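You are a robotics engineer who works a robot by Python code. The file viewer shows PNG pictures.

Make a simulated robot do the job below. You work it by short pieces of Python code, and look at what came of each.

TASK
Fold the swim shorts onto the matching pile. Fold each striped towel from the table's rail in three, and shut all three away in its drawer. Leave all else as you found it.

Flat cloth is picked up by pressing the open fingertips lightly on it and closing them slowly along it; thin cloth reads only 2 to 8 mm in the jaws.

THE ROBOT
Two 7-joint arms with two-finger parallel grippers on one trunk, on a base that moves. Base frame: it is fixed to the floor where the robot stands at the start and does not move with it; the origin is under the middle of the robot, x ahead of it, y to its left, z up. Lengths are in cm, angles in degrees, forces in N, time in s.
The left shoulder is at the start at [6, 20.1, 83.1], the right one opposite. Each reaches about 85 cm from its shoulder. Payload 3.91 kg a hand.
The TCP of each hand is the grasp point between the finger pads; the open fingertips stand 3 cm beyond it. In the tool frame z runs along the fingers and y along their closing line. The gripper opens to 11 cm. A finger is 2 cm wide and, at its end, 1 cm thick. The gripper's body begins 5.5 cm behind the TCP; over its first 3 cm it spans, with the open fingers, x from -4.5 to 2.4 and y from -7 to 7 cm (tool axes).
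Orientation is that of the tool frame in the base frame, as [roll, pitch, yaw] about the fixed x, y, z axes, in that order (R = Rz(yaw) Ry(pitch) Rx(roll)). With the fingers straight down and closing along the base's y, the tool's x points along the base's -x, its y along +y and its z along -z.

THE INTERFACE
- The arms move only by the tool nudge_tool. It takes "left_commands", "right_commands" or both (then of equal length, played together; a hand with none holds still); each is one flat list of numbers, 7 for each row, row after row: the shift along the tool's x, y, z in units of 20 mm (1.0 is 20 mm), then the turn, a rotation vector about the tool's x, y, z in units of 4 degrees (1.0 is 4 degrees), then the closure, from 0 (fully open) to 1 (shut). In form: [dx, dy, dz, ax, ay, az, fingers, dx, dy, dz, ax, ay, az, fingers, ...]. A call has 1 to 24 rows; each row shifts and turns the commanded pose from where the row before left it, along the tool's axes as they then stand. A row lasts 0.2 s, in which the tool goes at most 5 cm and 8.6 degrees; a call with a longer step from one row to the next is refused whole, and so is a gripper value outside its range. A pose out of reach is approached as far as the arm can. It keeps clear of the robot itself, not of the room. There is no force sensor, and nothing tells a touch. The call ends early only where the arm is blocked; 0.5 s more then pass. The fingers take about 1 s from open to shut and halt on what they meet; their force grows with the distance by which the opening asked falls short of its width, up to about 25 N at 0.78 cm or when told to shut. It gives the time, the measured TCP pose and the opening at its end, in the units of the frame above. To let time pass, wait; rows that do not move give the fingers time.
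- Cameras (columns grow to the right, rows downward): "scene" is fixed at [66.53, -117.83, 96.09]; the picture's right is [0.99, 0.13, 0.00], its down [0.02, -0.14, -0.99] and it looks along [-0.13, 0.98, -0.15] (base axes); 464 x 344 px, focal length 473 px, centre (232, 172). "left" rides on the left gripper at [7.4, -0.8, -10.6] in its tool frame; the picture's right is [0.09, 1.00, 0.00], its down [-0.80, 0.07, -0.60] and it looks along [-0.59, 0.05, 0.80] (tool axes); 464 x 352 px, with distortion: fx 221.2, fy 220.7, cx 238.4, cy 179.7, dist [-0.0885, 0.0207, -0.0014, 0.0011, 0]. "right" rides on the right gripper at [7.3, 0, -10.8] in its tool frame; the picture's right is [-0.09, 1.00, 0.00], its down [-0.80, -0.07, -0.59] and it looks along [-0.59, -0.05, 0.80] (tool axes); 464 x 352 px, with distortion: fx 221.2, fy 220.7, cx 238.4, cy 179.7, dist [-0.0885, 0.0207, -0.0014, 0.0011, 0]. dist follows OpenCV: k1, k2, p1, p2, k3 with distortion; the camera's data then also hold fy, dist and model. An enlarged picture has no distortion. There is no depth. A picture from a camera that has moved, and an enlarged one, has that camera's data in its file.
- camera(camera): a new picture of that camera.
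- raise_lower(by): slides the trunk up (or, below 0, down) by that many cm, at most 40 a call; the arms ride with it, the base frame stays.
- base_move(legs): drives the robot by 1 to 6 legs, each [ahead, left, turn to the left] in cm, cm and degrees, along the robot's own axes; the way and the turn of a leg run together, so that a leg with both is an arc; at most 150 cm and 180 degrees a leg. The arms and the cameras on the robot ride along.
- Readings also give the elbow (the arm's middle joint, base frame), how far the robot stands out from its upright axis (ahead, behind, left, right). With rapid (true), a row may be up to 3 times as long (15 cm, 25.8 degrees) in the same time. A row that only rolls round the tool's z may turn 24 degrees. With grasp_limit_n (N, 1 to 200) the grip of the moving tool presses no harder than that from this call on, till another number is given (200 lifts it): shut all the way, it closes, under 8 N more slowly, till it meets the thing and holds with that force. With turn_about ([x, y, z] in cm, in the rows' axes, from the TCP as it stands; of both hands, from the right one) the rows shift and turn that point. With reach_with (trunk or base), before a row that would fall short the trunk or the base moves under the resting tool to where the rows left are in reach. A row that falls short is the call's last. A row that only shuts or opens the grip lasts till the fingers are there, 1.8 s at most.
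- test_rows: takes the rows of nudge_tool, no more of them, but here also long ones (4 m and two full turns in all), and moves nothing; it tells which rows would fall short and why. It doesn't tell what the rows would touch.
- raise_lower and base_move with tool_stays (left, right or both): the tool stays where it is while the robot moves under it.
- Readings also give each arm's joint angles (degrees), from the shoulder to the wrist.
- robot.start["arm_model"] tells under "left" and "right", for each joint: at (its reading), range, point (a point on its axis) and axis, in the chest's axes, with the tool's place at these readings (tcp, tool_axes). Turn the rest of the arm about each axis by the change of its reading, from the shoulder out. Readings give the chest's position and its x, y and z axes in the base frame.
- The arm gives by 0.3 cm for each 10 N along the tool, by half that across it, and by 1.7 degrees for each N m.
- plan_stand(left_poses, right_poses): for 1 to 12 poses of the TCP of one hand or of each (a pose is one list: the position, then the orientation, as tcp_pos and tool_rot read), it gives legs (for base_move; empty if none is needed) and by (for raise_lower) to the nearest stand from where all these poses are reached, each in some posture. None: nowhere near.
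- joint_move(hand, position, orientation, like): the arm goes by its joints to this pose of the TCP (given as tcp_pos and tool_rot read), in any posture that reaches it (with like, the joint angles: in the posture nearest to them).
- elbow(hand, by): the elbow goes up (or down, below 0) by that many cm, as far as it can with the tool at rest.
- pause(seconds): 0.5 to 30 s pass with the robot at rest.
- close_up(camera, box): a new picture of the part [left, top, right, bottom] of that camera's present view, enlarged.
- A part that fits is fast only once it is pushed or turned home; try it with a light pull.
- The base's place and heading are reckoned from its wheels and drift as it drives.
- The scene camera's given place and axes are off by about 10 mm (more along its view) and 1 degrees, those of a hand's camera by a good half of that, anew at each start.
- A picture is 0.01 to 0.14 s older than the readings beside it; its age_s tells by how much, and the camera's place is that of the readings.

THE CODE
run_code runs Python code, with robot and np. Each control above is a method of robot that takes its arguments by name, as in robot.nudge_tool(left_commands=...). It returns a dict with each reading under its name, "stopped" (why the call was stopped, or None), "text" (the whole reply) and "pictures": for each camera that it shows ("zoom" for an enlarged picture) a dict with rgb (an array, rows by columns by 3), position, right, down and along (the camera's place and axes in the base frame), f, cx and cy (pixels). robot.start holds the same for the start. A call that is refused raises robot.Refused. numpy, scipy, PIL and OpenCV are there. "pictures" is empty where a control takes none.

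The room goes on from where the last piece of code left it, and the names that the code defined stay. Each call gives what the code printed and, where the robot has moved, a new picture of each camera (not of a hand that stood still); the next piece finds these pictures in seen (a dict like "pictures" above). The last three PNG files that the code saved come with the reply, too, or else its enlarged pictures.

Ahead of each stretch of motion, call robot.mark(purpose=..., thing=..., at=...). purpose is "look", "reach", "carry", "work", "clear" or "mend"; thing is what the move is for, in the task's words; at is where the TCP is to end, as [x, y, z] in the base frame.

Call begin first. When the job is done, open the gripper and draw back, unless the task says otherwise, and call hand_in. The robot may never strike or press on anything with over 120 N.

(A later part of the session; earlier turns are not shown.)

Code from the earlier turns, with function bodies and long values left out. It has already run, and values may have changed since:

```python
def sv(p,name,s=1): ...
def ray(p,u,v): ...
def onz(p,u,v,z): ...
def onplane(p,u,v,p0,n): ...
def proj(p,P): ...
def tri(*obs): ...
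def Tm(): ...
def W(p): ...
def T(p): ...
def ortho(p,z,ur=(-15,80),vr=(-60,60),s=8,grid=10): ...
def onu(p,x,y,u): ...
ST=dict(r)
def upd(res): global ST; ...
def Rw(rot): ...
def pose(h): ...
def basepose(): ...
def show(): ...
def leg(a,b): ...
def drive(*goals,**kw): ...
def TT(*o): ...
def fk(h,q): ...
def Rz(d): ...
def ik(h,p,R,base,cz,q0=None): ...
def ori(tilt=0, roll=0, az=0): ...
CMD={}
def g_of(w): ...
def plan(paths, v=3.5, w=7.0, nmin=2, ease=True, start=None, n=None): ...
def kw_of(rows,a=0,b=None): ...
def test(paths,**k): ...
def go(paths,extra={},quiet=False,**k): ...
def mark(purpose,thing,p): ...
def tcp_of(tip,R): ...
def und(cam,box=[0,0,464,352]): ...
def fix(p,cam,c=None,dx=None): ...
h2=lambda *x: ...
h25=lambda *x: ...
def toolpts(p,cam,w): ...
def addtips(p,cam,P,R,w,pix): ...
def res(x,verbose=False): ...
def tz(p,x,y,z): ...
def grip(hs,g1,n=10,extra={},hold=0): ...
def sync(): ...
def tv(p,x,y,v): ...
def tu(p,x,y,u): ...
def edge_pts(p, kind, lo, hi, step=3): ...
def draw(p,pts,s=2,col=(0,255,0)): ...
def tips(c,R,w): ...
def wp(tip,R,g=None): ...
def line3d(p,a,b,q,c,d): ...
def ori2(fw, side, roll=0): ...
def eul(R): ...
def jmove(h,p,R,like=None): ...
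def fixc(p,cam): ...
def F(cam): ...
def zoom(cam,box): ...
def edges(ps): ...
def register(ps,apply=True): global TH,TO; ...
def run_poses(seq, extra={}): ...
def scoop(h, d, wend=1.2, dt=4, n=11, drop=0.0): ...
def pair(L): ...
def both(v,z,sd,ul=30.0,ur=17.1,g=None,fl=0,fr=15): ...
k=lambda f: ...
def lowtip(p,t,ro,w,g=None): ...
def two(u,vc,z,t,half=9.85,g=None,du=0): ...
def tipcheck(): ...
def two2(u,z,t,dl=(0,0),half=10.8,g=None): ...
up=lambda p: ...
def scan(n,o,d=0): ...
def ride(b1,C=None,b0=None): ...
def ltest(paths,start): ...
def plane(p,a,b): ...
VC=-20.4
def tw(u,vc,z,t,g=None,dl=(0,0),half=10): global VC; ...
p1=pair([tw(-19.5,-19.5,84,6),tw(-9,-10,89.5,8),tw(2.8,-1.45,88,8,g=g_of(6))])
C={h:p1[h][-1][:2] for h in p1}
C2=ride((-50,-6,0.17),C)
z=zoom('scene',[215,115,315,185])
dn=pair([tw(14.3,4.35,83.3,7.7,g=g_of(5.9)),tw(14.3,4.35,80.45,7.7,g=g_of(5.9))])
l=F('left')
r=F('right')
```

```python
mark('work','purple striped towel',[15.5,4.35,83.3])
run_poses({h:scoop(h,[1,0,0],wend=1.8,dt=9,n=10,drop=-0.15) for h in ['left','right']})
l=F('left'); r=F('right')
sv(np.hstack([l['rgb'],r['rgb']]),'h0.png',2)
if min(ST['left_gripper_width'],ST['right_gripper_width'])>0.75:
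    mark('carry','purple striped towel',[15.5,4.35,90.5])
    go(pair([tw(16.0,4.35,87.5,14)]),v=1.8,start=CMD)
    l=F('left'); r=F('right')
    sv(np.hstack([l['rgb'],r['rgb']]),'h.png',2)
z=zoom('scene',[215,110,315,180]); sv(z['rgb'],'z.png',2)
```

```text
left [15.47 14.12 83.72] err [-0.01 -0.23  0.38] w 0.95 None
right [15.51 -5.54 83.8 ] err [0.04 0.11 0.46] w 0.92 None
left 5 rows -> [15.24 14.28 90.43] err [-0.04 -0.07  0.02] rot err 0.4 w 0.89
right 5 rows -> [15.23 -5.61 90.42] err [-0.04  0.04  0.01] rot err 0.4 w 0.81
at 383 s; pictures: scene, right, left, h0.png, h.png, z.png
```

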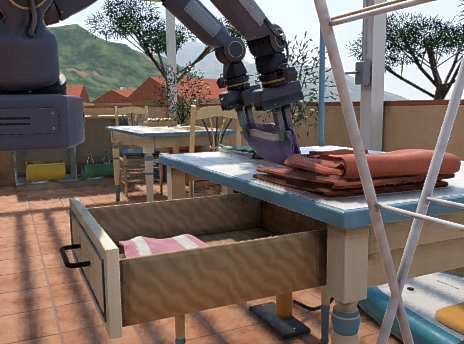

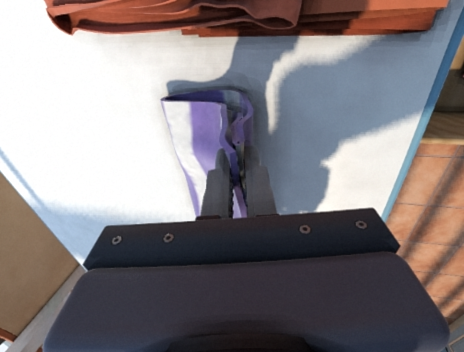

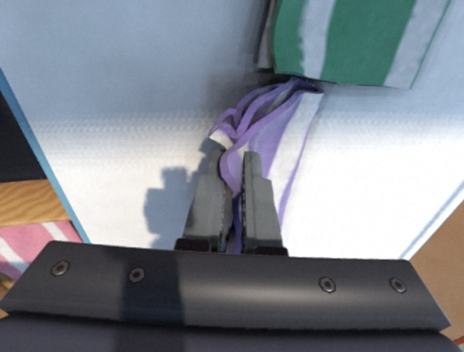

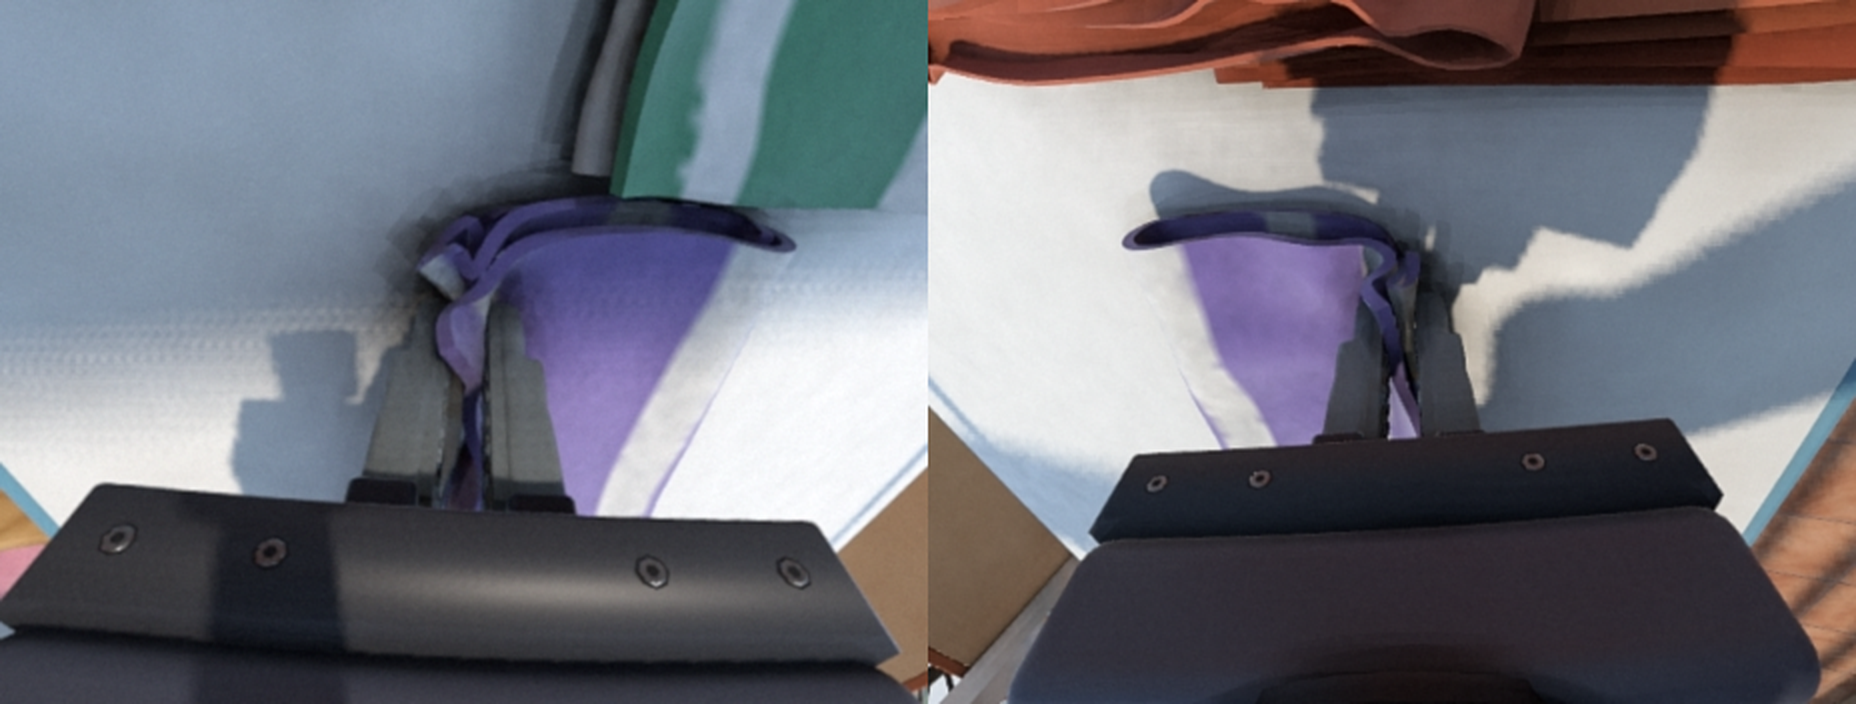

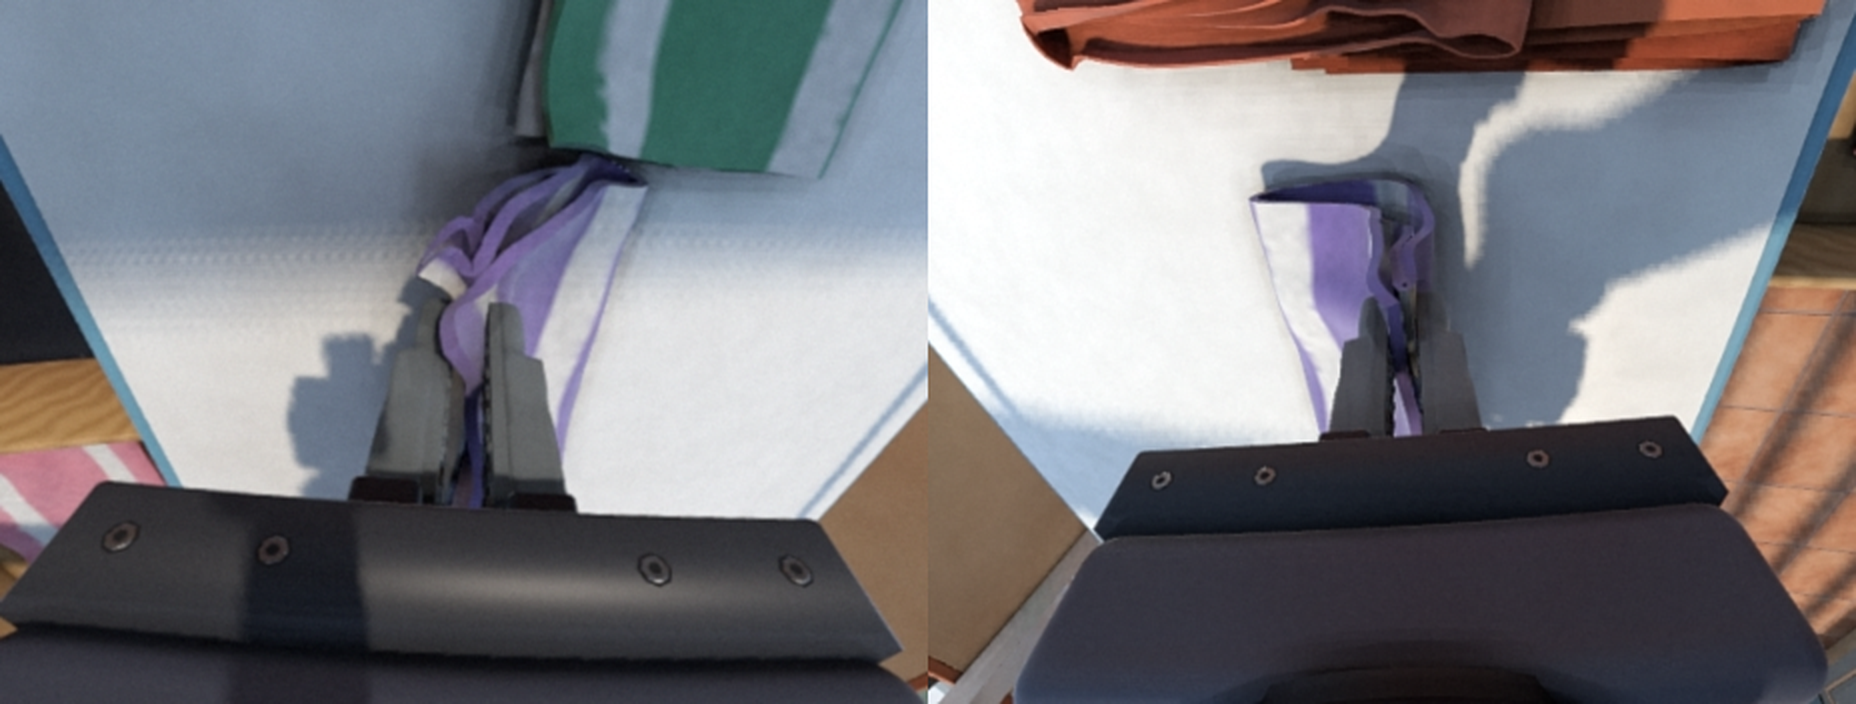

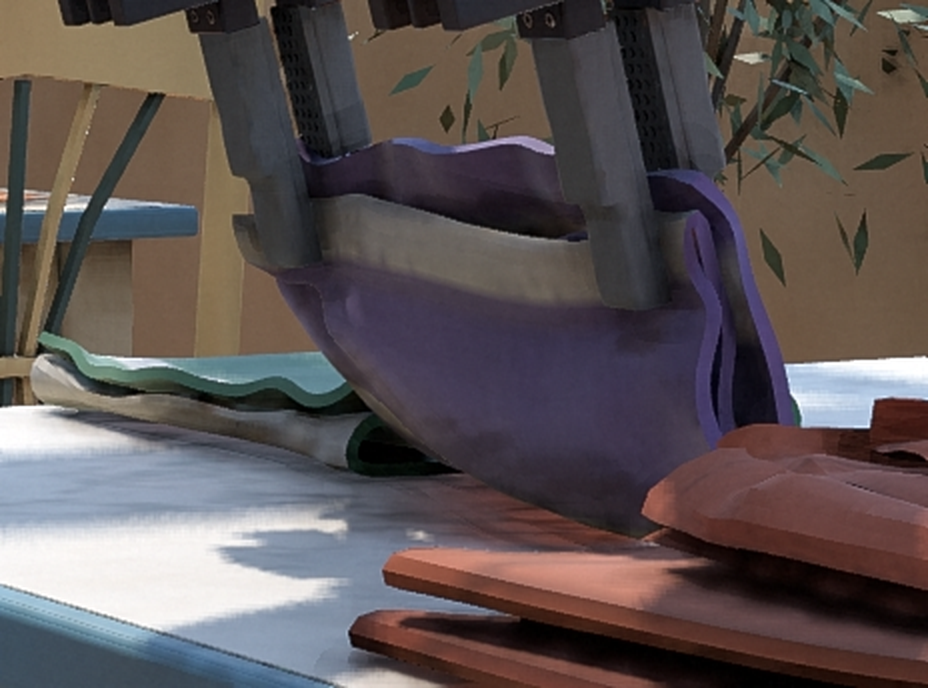

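```python
up1=pair([tw(14.5,4.35,96,10),tw(10.5,1.5,100.3,9),tw(3.4,-15.0,101,9)])
test(up1,v=[2.2,2.6,3.2],start=CMD)
mark('carry','purple striped towel',[-7.8,-20.4,104])
go(up1,v=[2.2,2.6,3.2],start=CMD)
if ST['left_gripper_width']>0.65 and ST['right_gripper_width']>0.65:
    drive([-60.7,-11.4,0.1]); sync(); show()
l=F('left'); r=F('right'); print(register([l,r],apply=False))
sv(np.hstack([l['rgb'],r['rgb']]),'h.png',2)
z=zoom('scene',[60,50,360,280]); sv(z['rgb'],'z.png',2)
sv(np.hstack([ortho(l,67.3,(-40,10),(-50,10),11,5),ortho(r,67.3,(-40,10),(-50,10),11,5)]),'o.png',1)
```

```text
every row is in reach
left 14 rows -> [  2.81  -5.2  103.98] err [-0.12 -0.2   0.02] rot err 0.5 w 0.89
right 14 rows -> [  2.89 -25.14 103.95] err [-0.04 -0.14 -0.01] rot err 0.5 w 0.81
legs [[-10.76, -5.29, 0.03]]
t 388.0 stopped None base [-60.34 -11.16   0.17] chest z 114.28
left [ -7.82 -10.12 104.01] z [ 0.17 -0.   -0.99] x [-0.  1. -0.] w 0.89 q [-42.1, 48.6, -24.9, 85.1, -4.8, 48.7, -63.3] elb [-35.52   0.56 141.1 ]
right [ -7.73 -30.06 103.96] z [ 0.16  0.   -0.99] x [ 0.01 -1.   -0.  ] w 0.81 q [-20.8, 35.1, -20.4, 94.4, -12.6, 44.7, -79.0] elb [-36.18 -34.39 142.6 ]
front 6 range -15.0 -1.0 slope 2.13 mean 0.46 rms 0.12
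front 9 range -41.0 -21.0 slope -5.13 mean 0.49 rms 0.35
shift [0.49 0.   0.58]
None
at 390 s; pictures: scene, right, left, h.png, z.png, o.png
```

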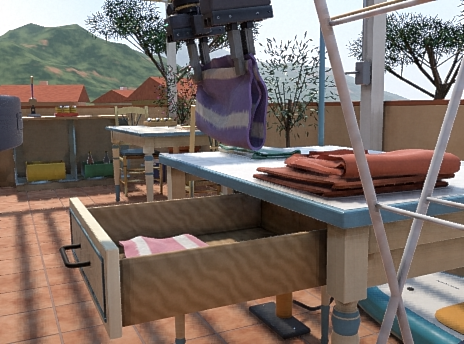

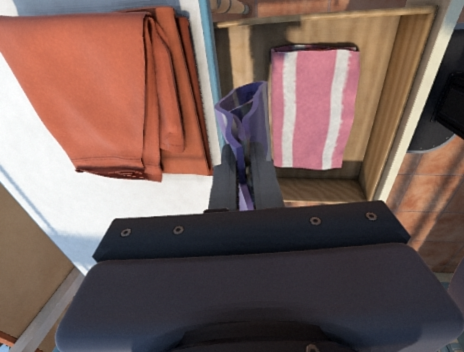

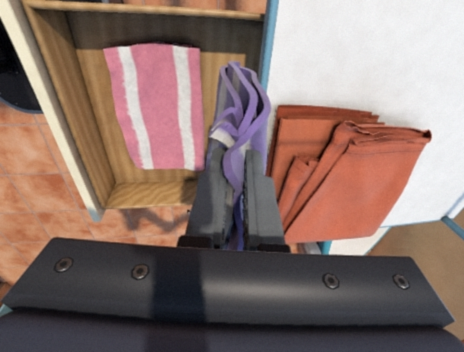

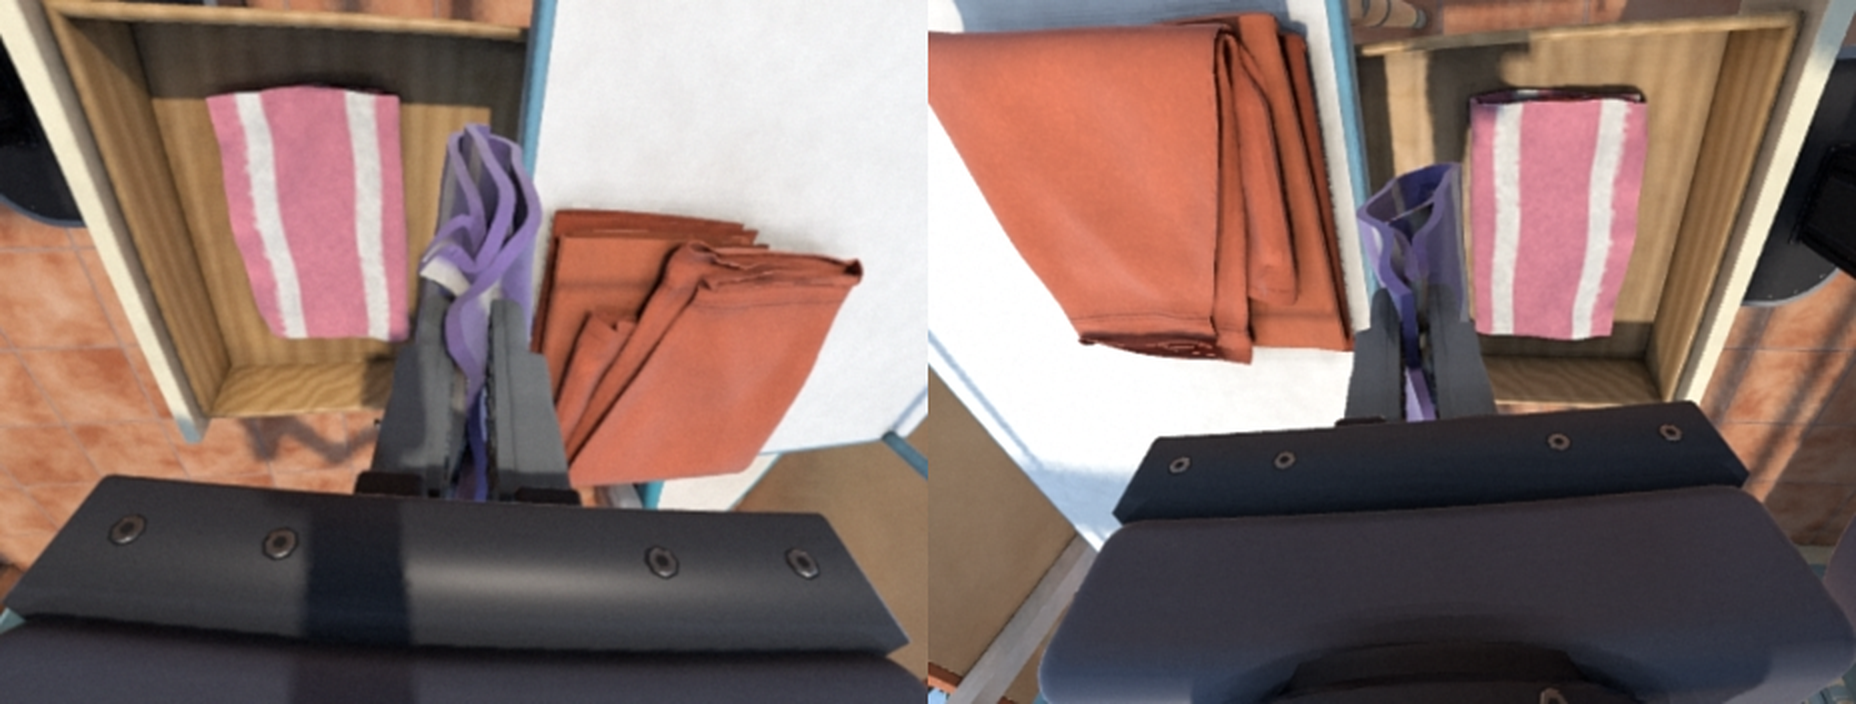

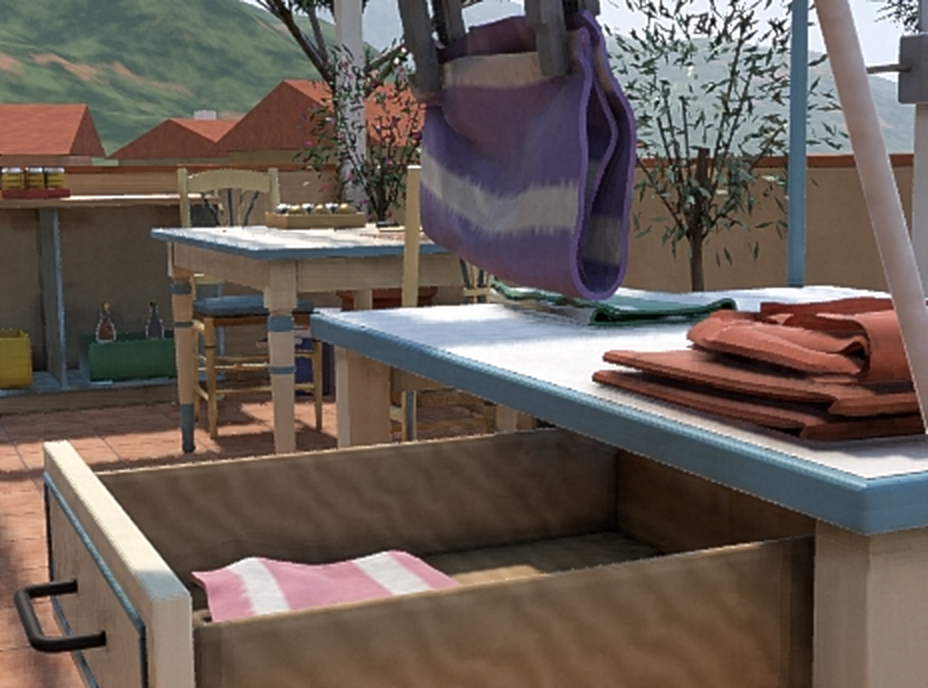

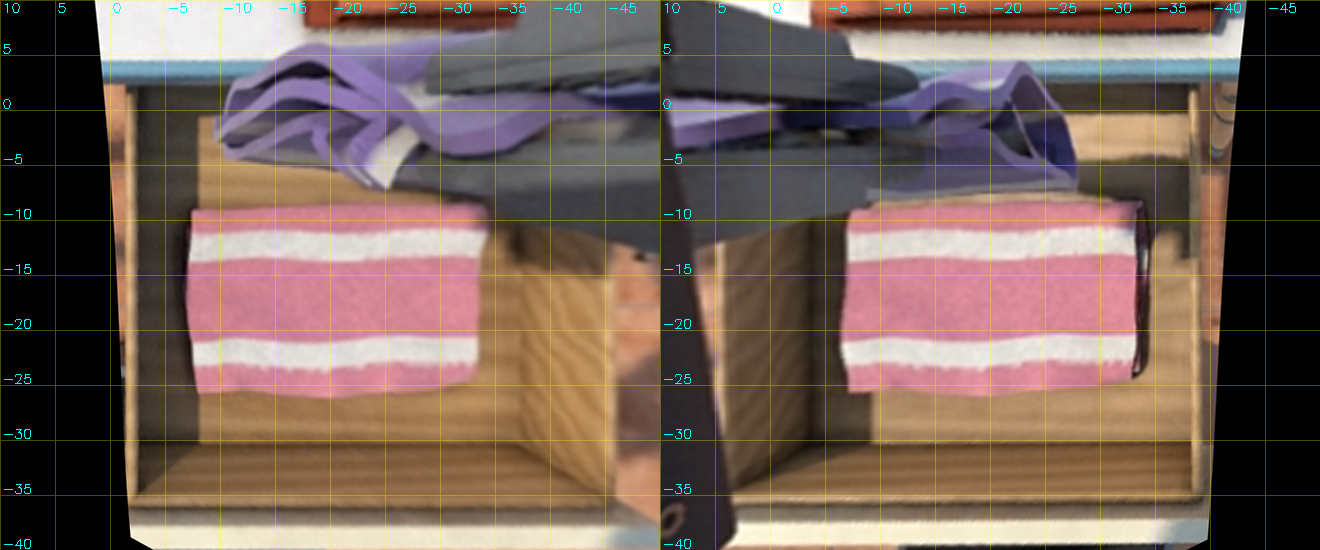

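```python
print('B right',TT((z,600/2,297/2),(r,(1440-928)/2,168/2)))
print('B left',TT((z,428/2,236/2),(l,470/2,127/2)))
print('pink far-left top',TT((l,398/2,95/2),(r,(1478-928)/2,333/2)), 'far-right',TT((l,406/2,338/2),(r,(1473-928)/2,103/2)))
print('pink near-left top',TT((l,207/2,97/2),(r,(1610-928)/2,336/2)), 'near-right',TT((l,272/2,336/2),(r,(1647-928)/2,100/2)))
```

```text
B right (array([ -7.04, -32.11,  87.84]), [0.07, 0.07])
B left (array([-6.54, -5.97, 89.98]), [0.66, 0.66])
pink far-left top (array([-9.26, -7.32, 67.84]), [0.23, 0.23]) far-right (array([ -8.69, -33.4 ,  68.23]), [0.08, 0.08])
pink near-left top (array([-25.2 ,  -7.8 ,  68.59]), [0.12, 0.12]) near-right (array([-24.5 , -33.01,  67.44]), [0.03, 0.03])
at 390 s; pictures: none, as the robot has not moved
```

```python
vc=-20.6
dr=pair([tw(-8.0,vc,86,9),tw(-9.3,vc,81.3,11),tw(-12.3,vc,78.4,14),tw(-16.5,vc,74.3,18),tw(-19.1,vc,71,20),tw(-19.9,vc,69.1,20)])
test(dr,v=[3.5,2.6,2.2,2.2,2,1.6],start=CMD)
mark('carry','purple striped towel',[-20.9,vc,71.9])
go(dr,v=[3.5,2.6,2.2,2.2,2,1.6],start=CMD)
l=F('left'); r=F('right')
sv(np.hstack([l['rgb'],r['rgb']]),'h.png',2)
z=zoom('scene',[80,190,260,300]); sv(z['rgb'],'z.png',2)
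```

```text
every row is in reach
left 16 rows -> [-20.94 -10.65  71.86] err [-0.01 -0.05 -0.06] rot err 0.3 w 0.89
right 16 rows -> [-20.89 -30.55  71.9 ] err [ 0.03  0.05 -0.02] rot err 0.3 w 0.81
at 394 s; pictures: scene, right, left, h.png, z.png
```

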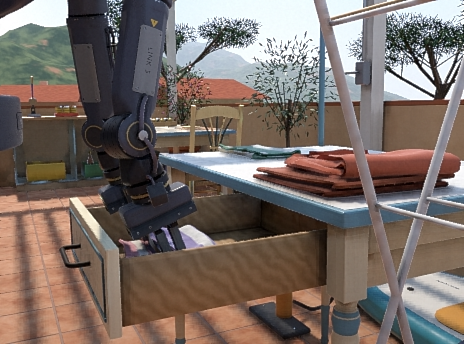

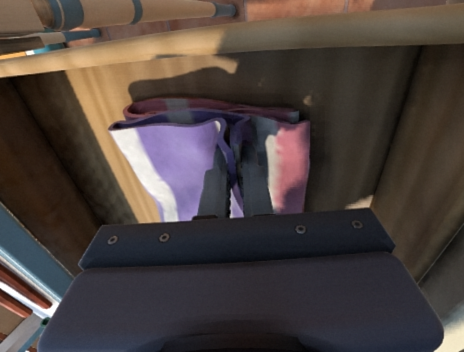

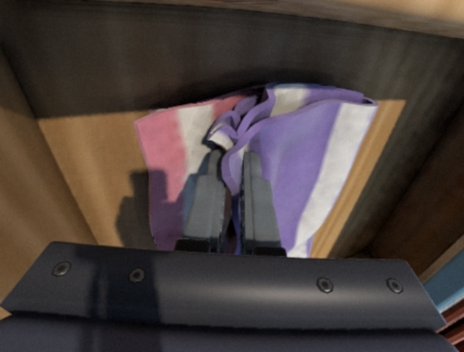

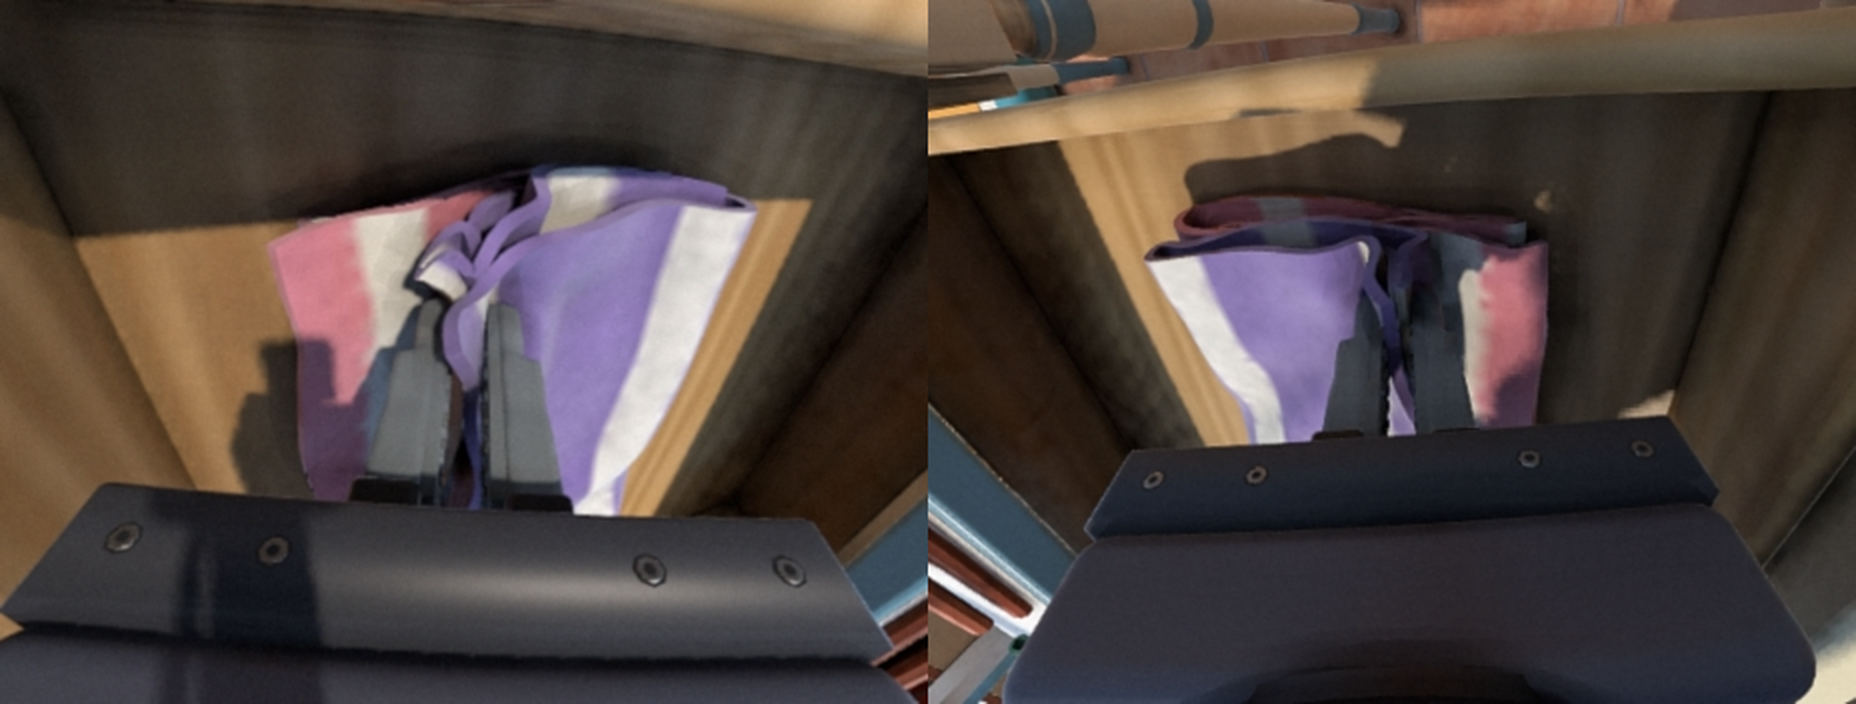

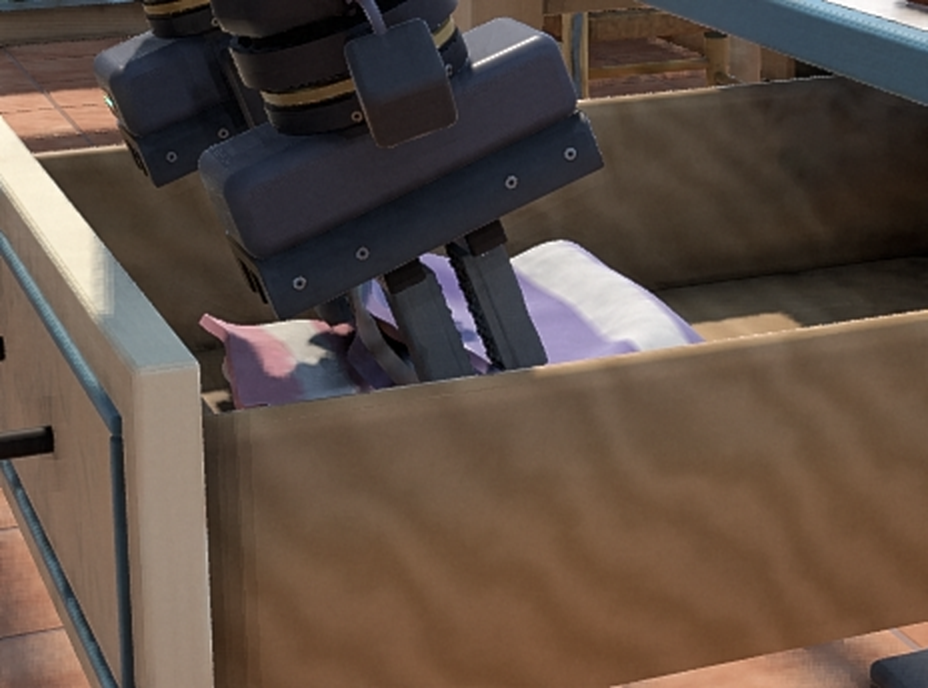

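```python
mark('clear','purple striped towel',[-22.6,vc,78])
rel=pair([tw(-22.1,vc,69.3,6,g=g_of(5.2)),tw(-22.8,vc,70.2,3,g=g_of(5.2)),tw(-22.4,vc,75,4,g=g_of(5.2))])
go(rel,v=[0.7,1.2,2.2],w=4,start=CMD)
l=F('left'); r=F('right')
sv(np.hstack([l['rgb'],r['rgb']]),'h.png',2)
sv(np.hstack([ortho(l,69,(-35,5),(-42,2),14,5),ortho(r,69,(-35,5),(-42,2),14,5)]),'o0.png',1)
z=zoom('scene',[80,190,260,300]); sv(z['rgb'],'z.png',2)
```

```text
left 8 rows -> [-22.6  -10.58  77.96] err [ 0.01  0.02 -0.03] rot err 0.2 w 5.21
right 8 rows -> [-22.56 -30.46  77.86] err [ 0.05  0.14 -0.13] rot err 0.2 w 5.16
at 396 s; pictures: scene, right, left, h.png, o0.png, z.png
```

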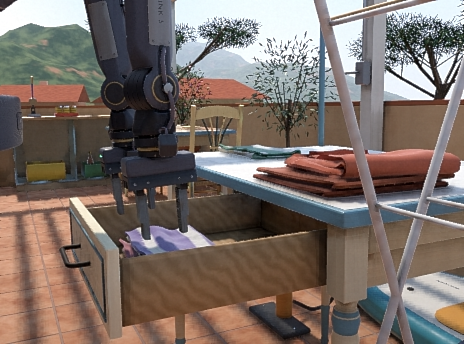

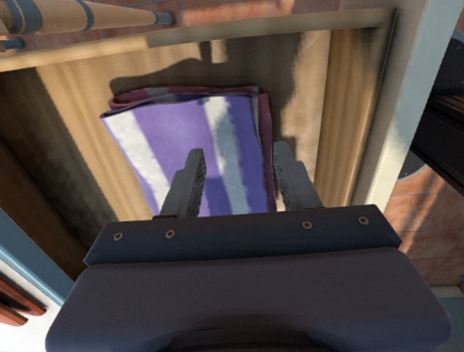

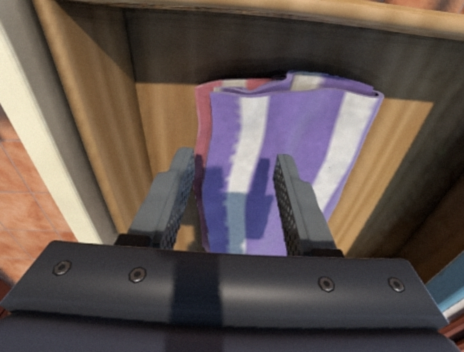

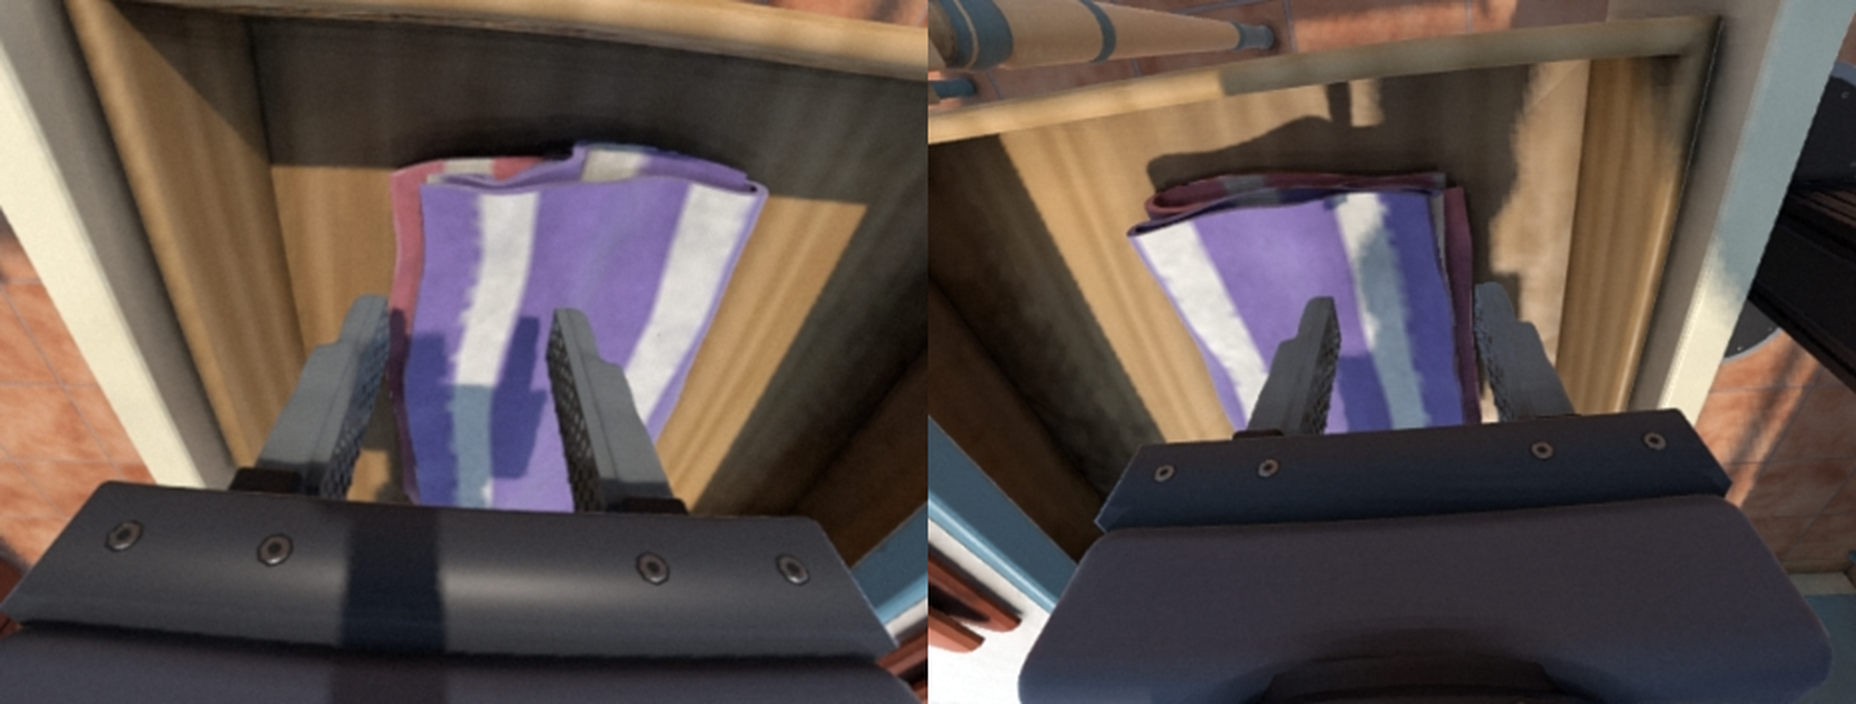

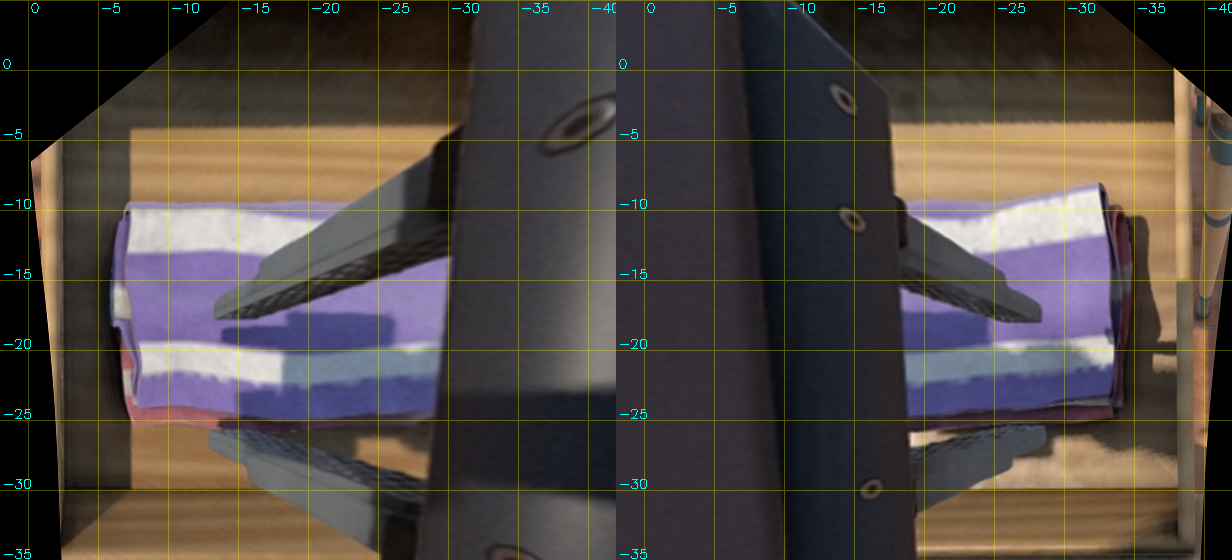

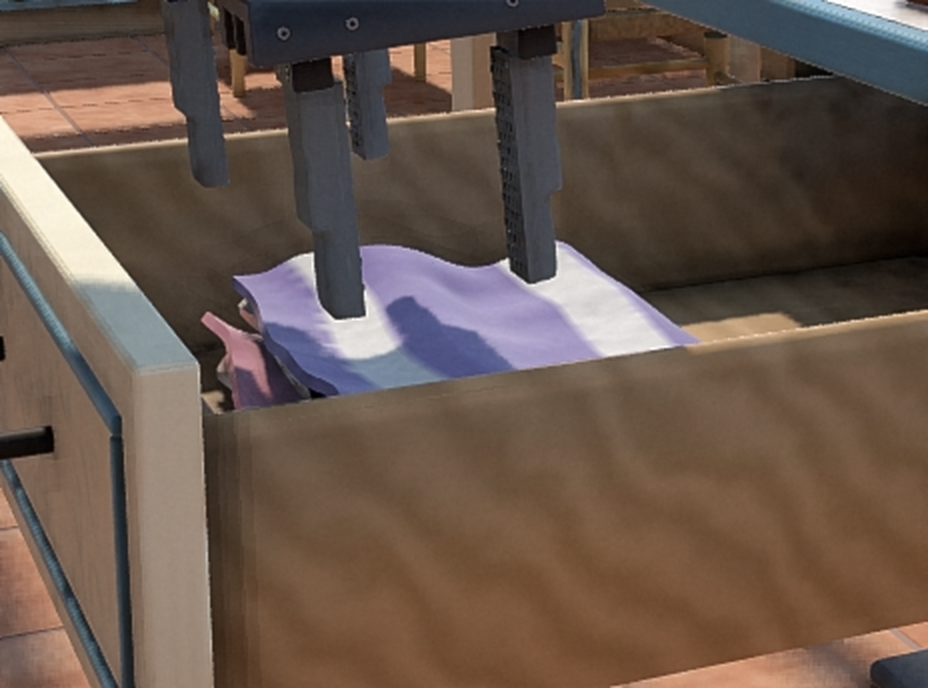

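```python
zl=zoom('left',[180,50,400,170]); sv(zl['rgb'],'zl.png',2)
z3=zoom('scene',[110,215,210,265]); sv(z3['rgb'],'z.png',2)
print('near-left corner',TT((l,421/2,184/2),(z,234/2,277/2)))
print('far-left',TT((l,766/2,190/2),(z,566/2,242/2)))
print('ripple',TT((l,540/2,190/2),(z,385/2,245/2)))
print('valley',TT((l,640/2,176/2),(z,470/2,266/2)))
```

```text
near-left corner (array([-24.13,  -7.78,  69.25]), [0.05, 0.05])
far-left (array([-9.71, -7.05, 68.96]), [0.18, 0.18])
ripple (array([-18.73,  -7.84,  69.7 ]), [0.75, 0.75])
valley (array([-14.56,  -7.26,  68.22]), [0.37, 0.37])
at 396 s; pictures: zl.png, z.png
```

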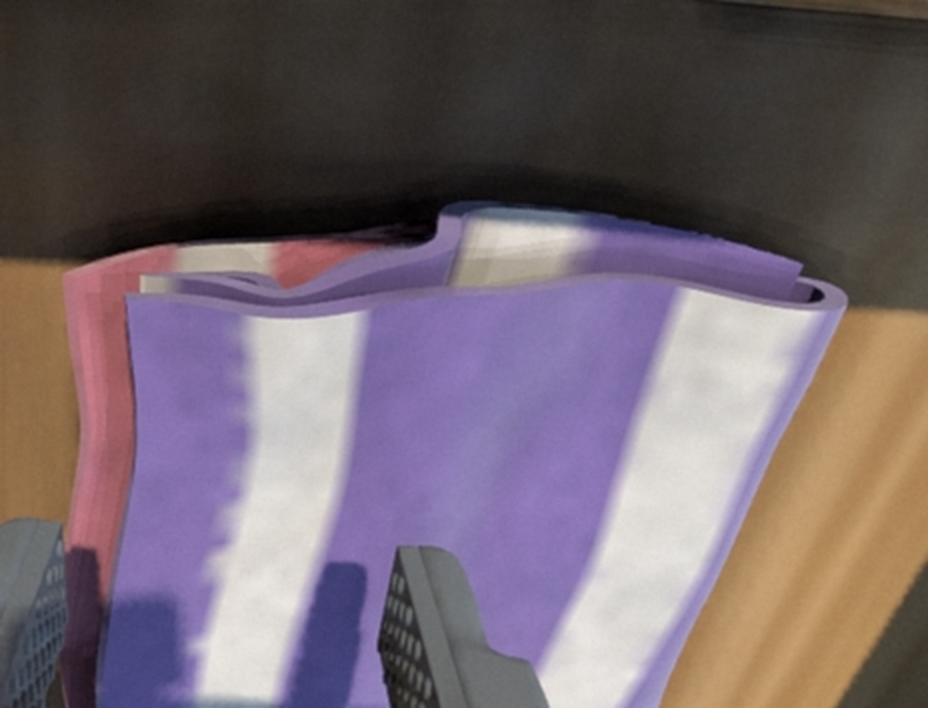

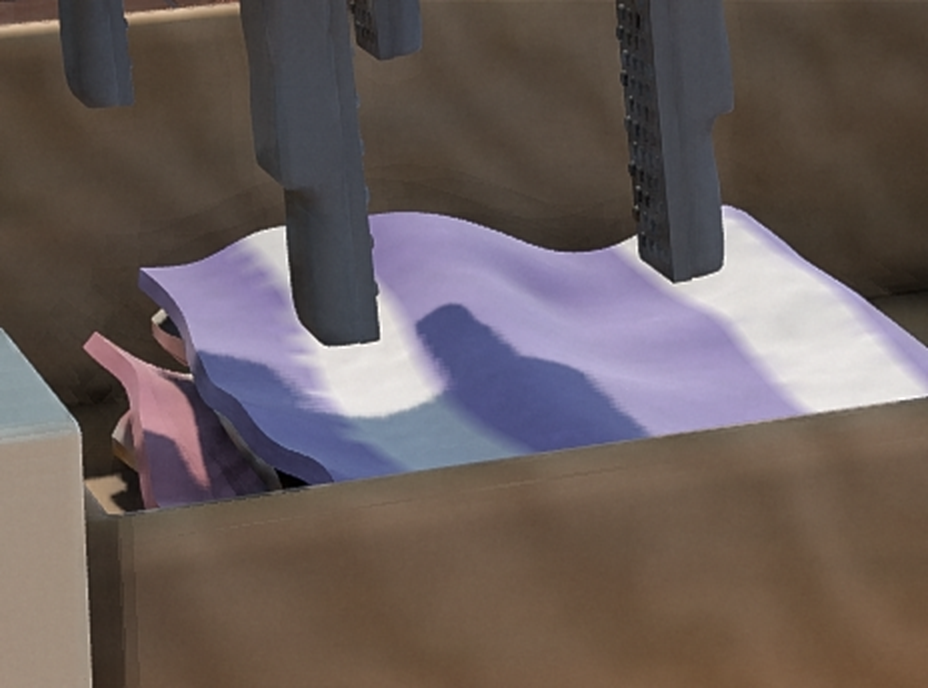

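```python
p1=pair([tw(-19.5,-19.5,84,6),tw(-9,-10,89.5,8),tw(3.0,-0.7,88,8,g=g_of(6))])
test(p1,v=4,start=CMD)
mark('reach','green striped towel',[21,31.5,91])
go(p1,v=4,start=CMD)
drive([-42,21,0.1]); sync(); show()
l=F('left'); r=F('right'); print(register([l,r],apply=False))
sv(np.hstack([l['rgb'],r['rgb']]),'h.png',2)
sv(np.hstack([ortho(l,81.0,(5,45),(10,55),16,5),ortho(r,81.0,(5,45),(10,55),16,5)]),'o.png',1)
z=zoom('scene',[205,115,305,185]); sv(z['rgb'],'z.png',2)
```

```text
every row is in reach
left 11 rows -> [ 2.6   9.44 90.89] err [ 0.01  0.14 -0.08] rot err 0.3 w 5.99
right 11 rows -> [  2.62 -10.55  90.92] err [ 0.03  0.15 -0.05] rot err 0.3 w 5.97
legs [[18.4, 32.11, -0.07]]
t 403.1 stopped None base [-41.38  21.67   0.27] chest z 114.26
left [21.34 42.78 90.85] z [ 0.14  0.   -0.99] x [-0.01  1.    0.  ] w 5.99 q [-7.1, 61.2, -16.2, 68.3, -8.5, 43.2, -85.2] elb [ -6.2   44.23 130.8 ]
right [21.45 22.76 90.89] z [ 0.14  0.   -0.99] x [-0. -1. -0.] w 5.97 q [-26.9, 74.9, -18.0, 54.5, -5.2, 51.4, -65.9] elb [ -6.41  12.69 127.6 ]
front 4 range 27.0 33.0 slope -0.00 mean 0.55 rms 0.00
left 17 range 6.0 44.0 slope 0.60 mean 47.61 rms 0.30
front 5 range 31.0 39.0 slope -0.43 mean 0.67 rms 0.01
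shift [0.74 0.59 0.22]
None
at 403 s; pictures: scene, right, left, h.png, o.png, z.png
```

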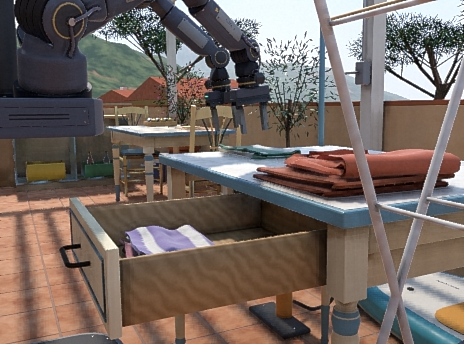

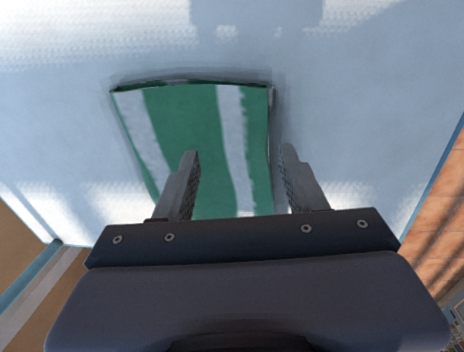

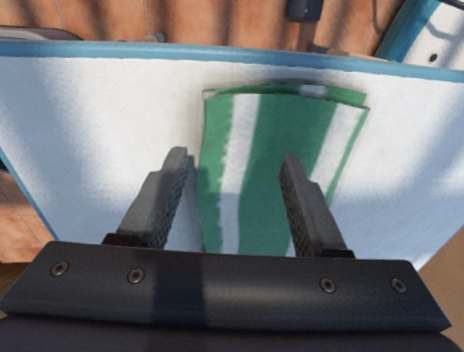

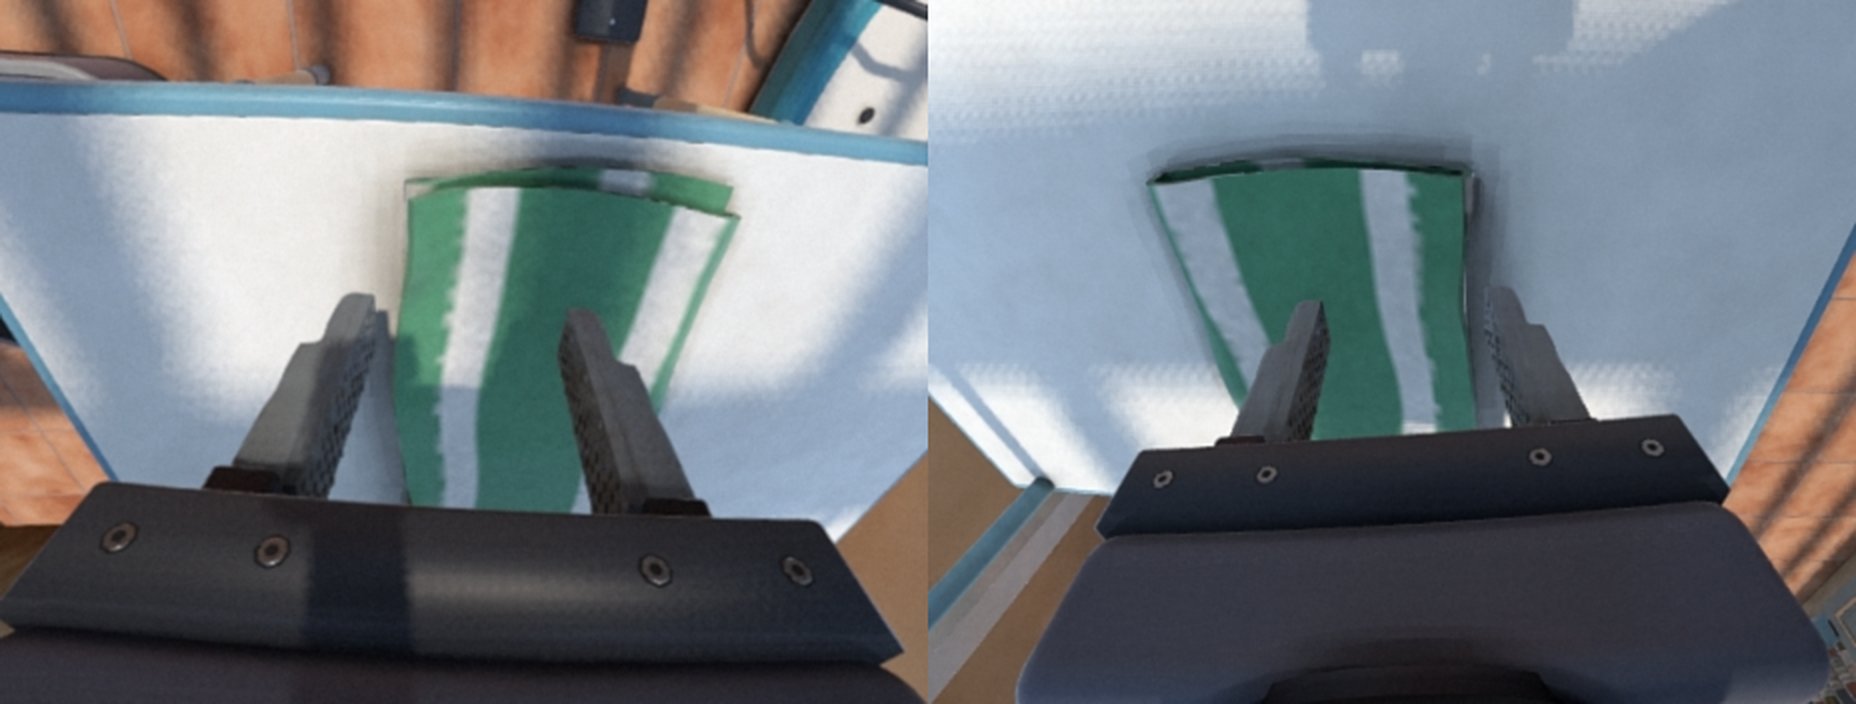

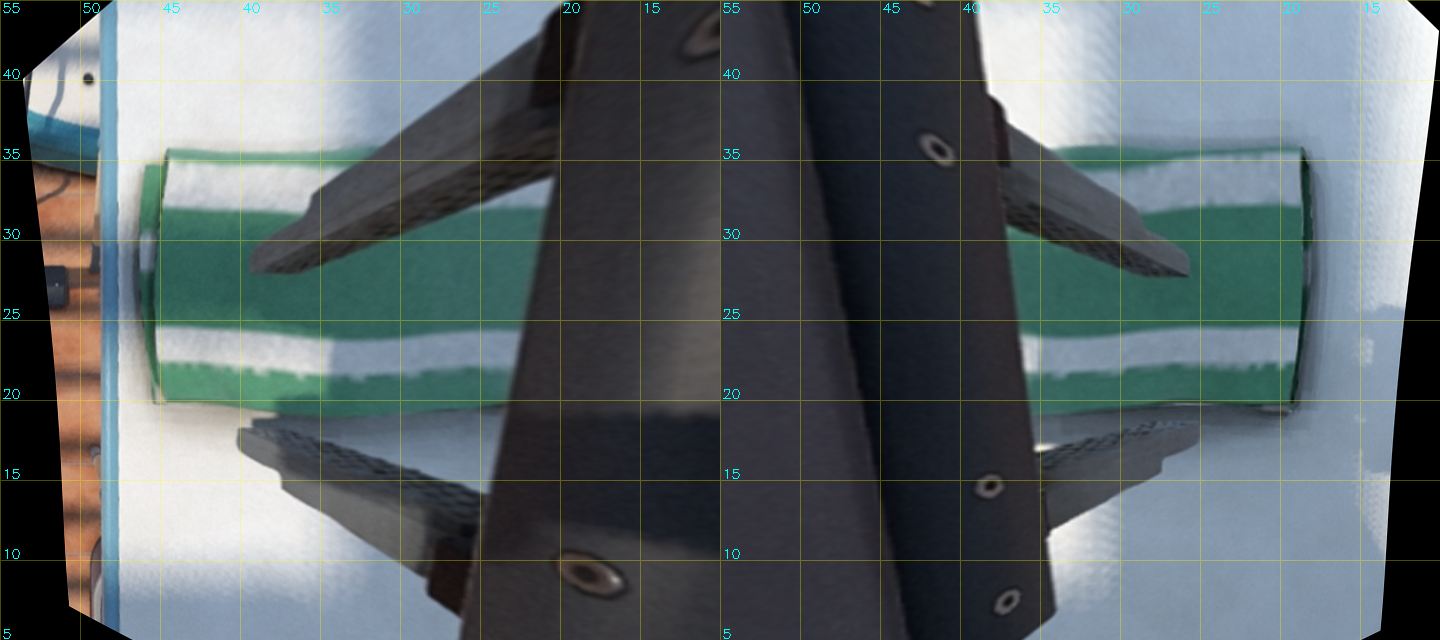

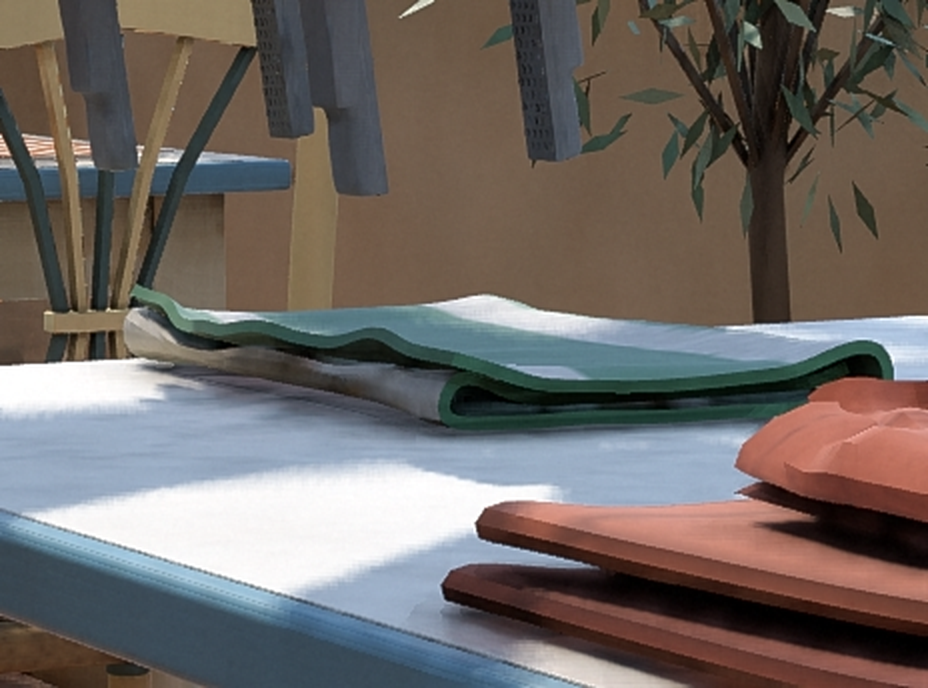

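```python
vc=32.3
dn=pair([tw(21.55,vc,83.3,7.9,g=g_of(5.9)),tw(21.55,vc,80.47,7.9,g=g_of(5.9))])
mark('reach','green striped towel',[21.1,vc,83.4])
go(dn,v=[2.5,1.5],start=CMD)
l=F('left'); r=F('right')
sv(np.hstack([l['rgb'],r['rgb']]),'h.png',2)
```

```text
left 5 rows -> [21.1  42.27 83.58] err [-0.03 -0.03  0.14] rot err 0.3 w 6.02
right 5 rows -> [21.11 22.27 83.59] err [-0.03 -0.03  0.15] rot err 0.1 w 5.97
at 404 s; pictures: scene, right, left, h.png
```

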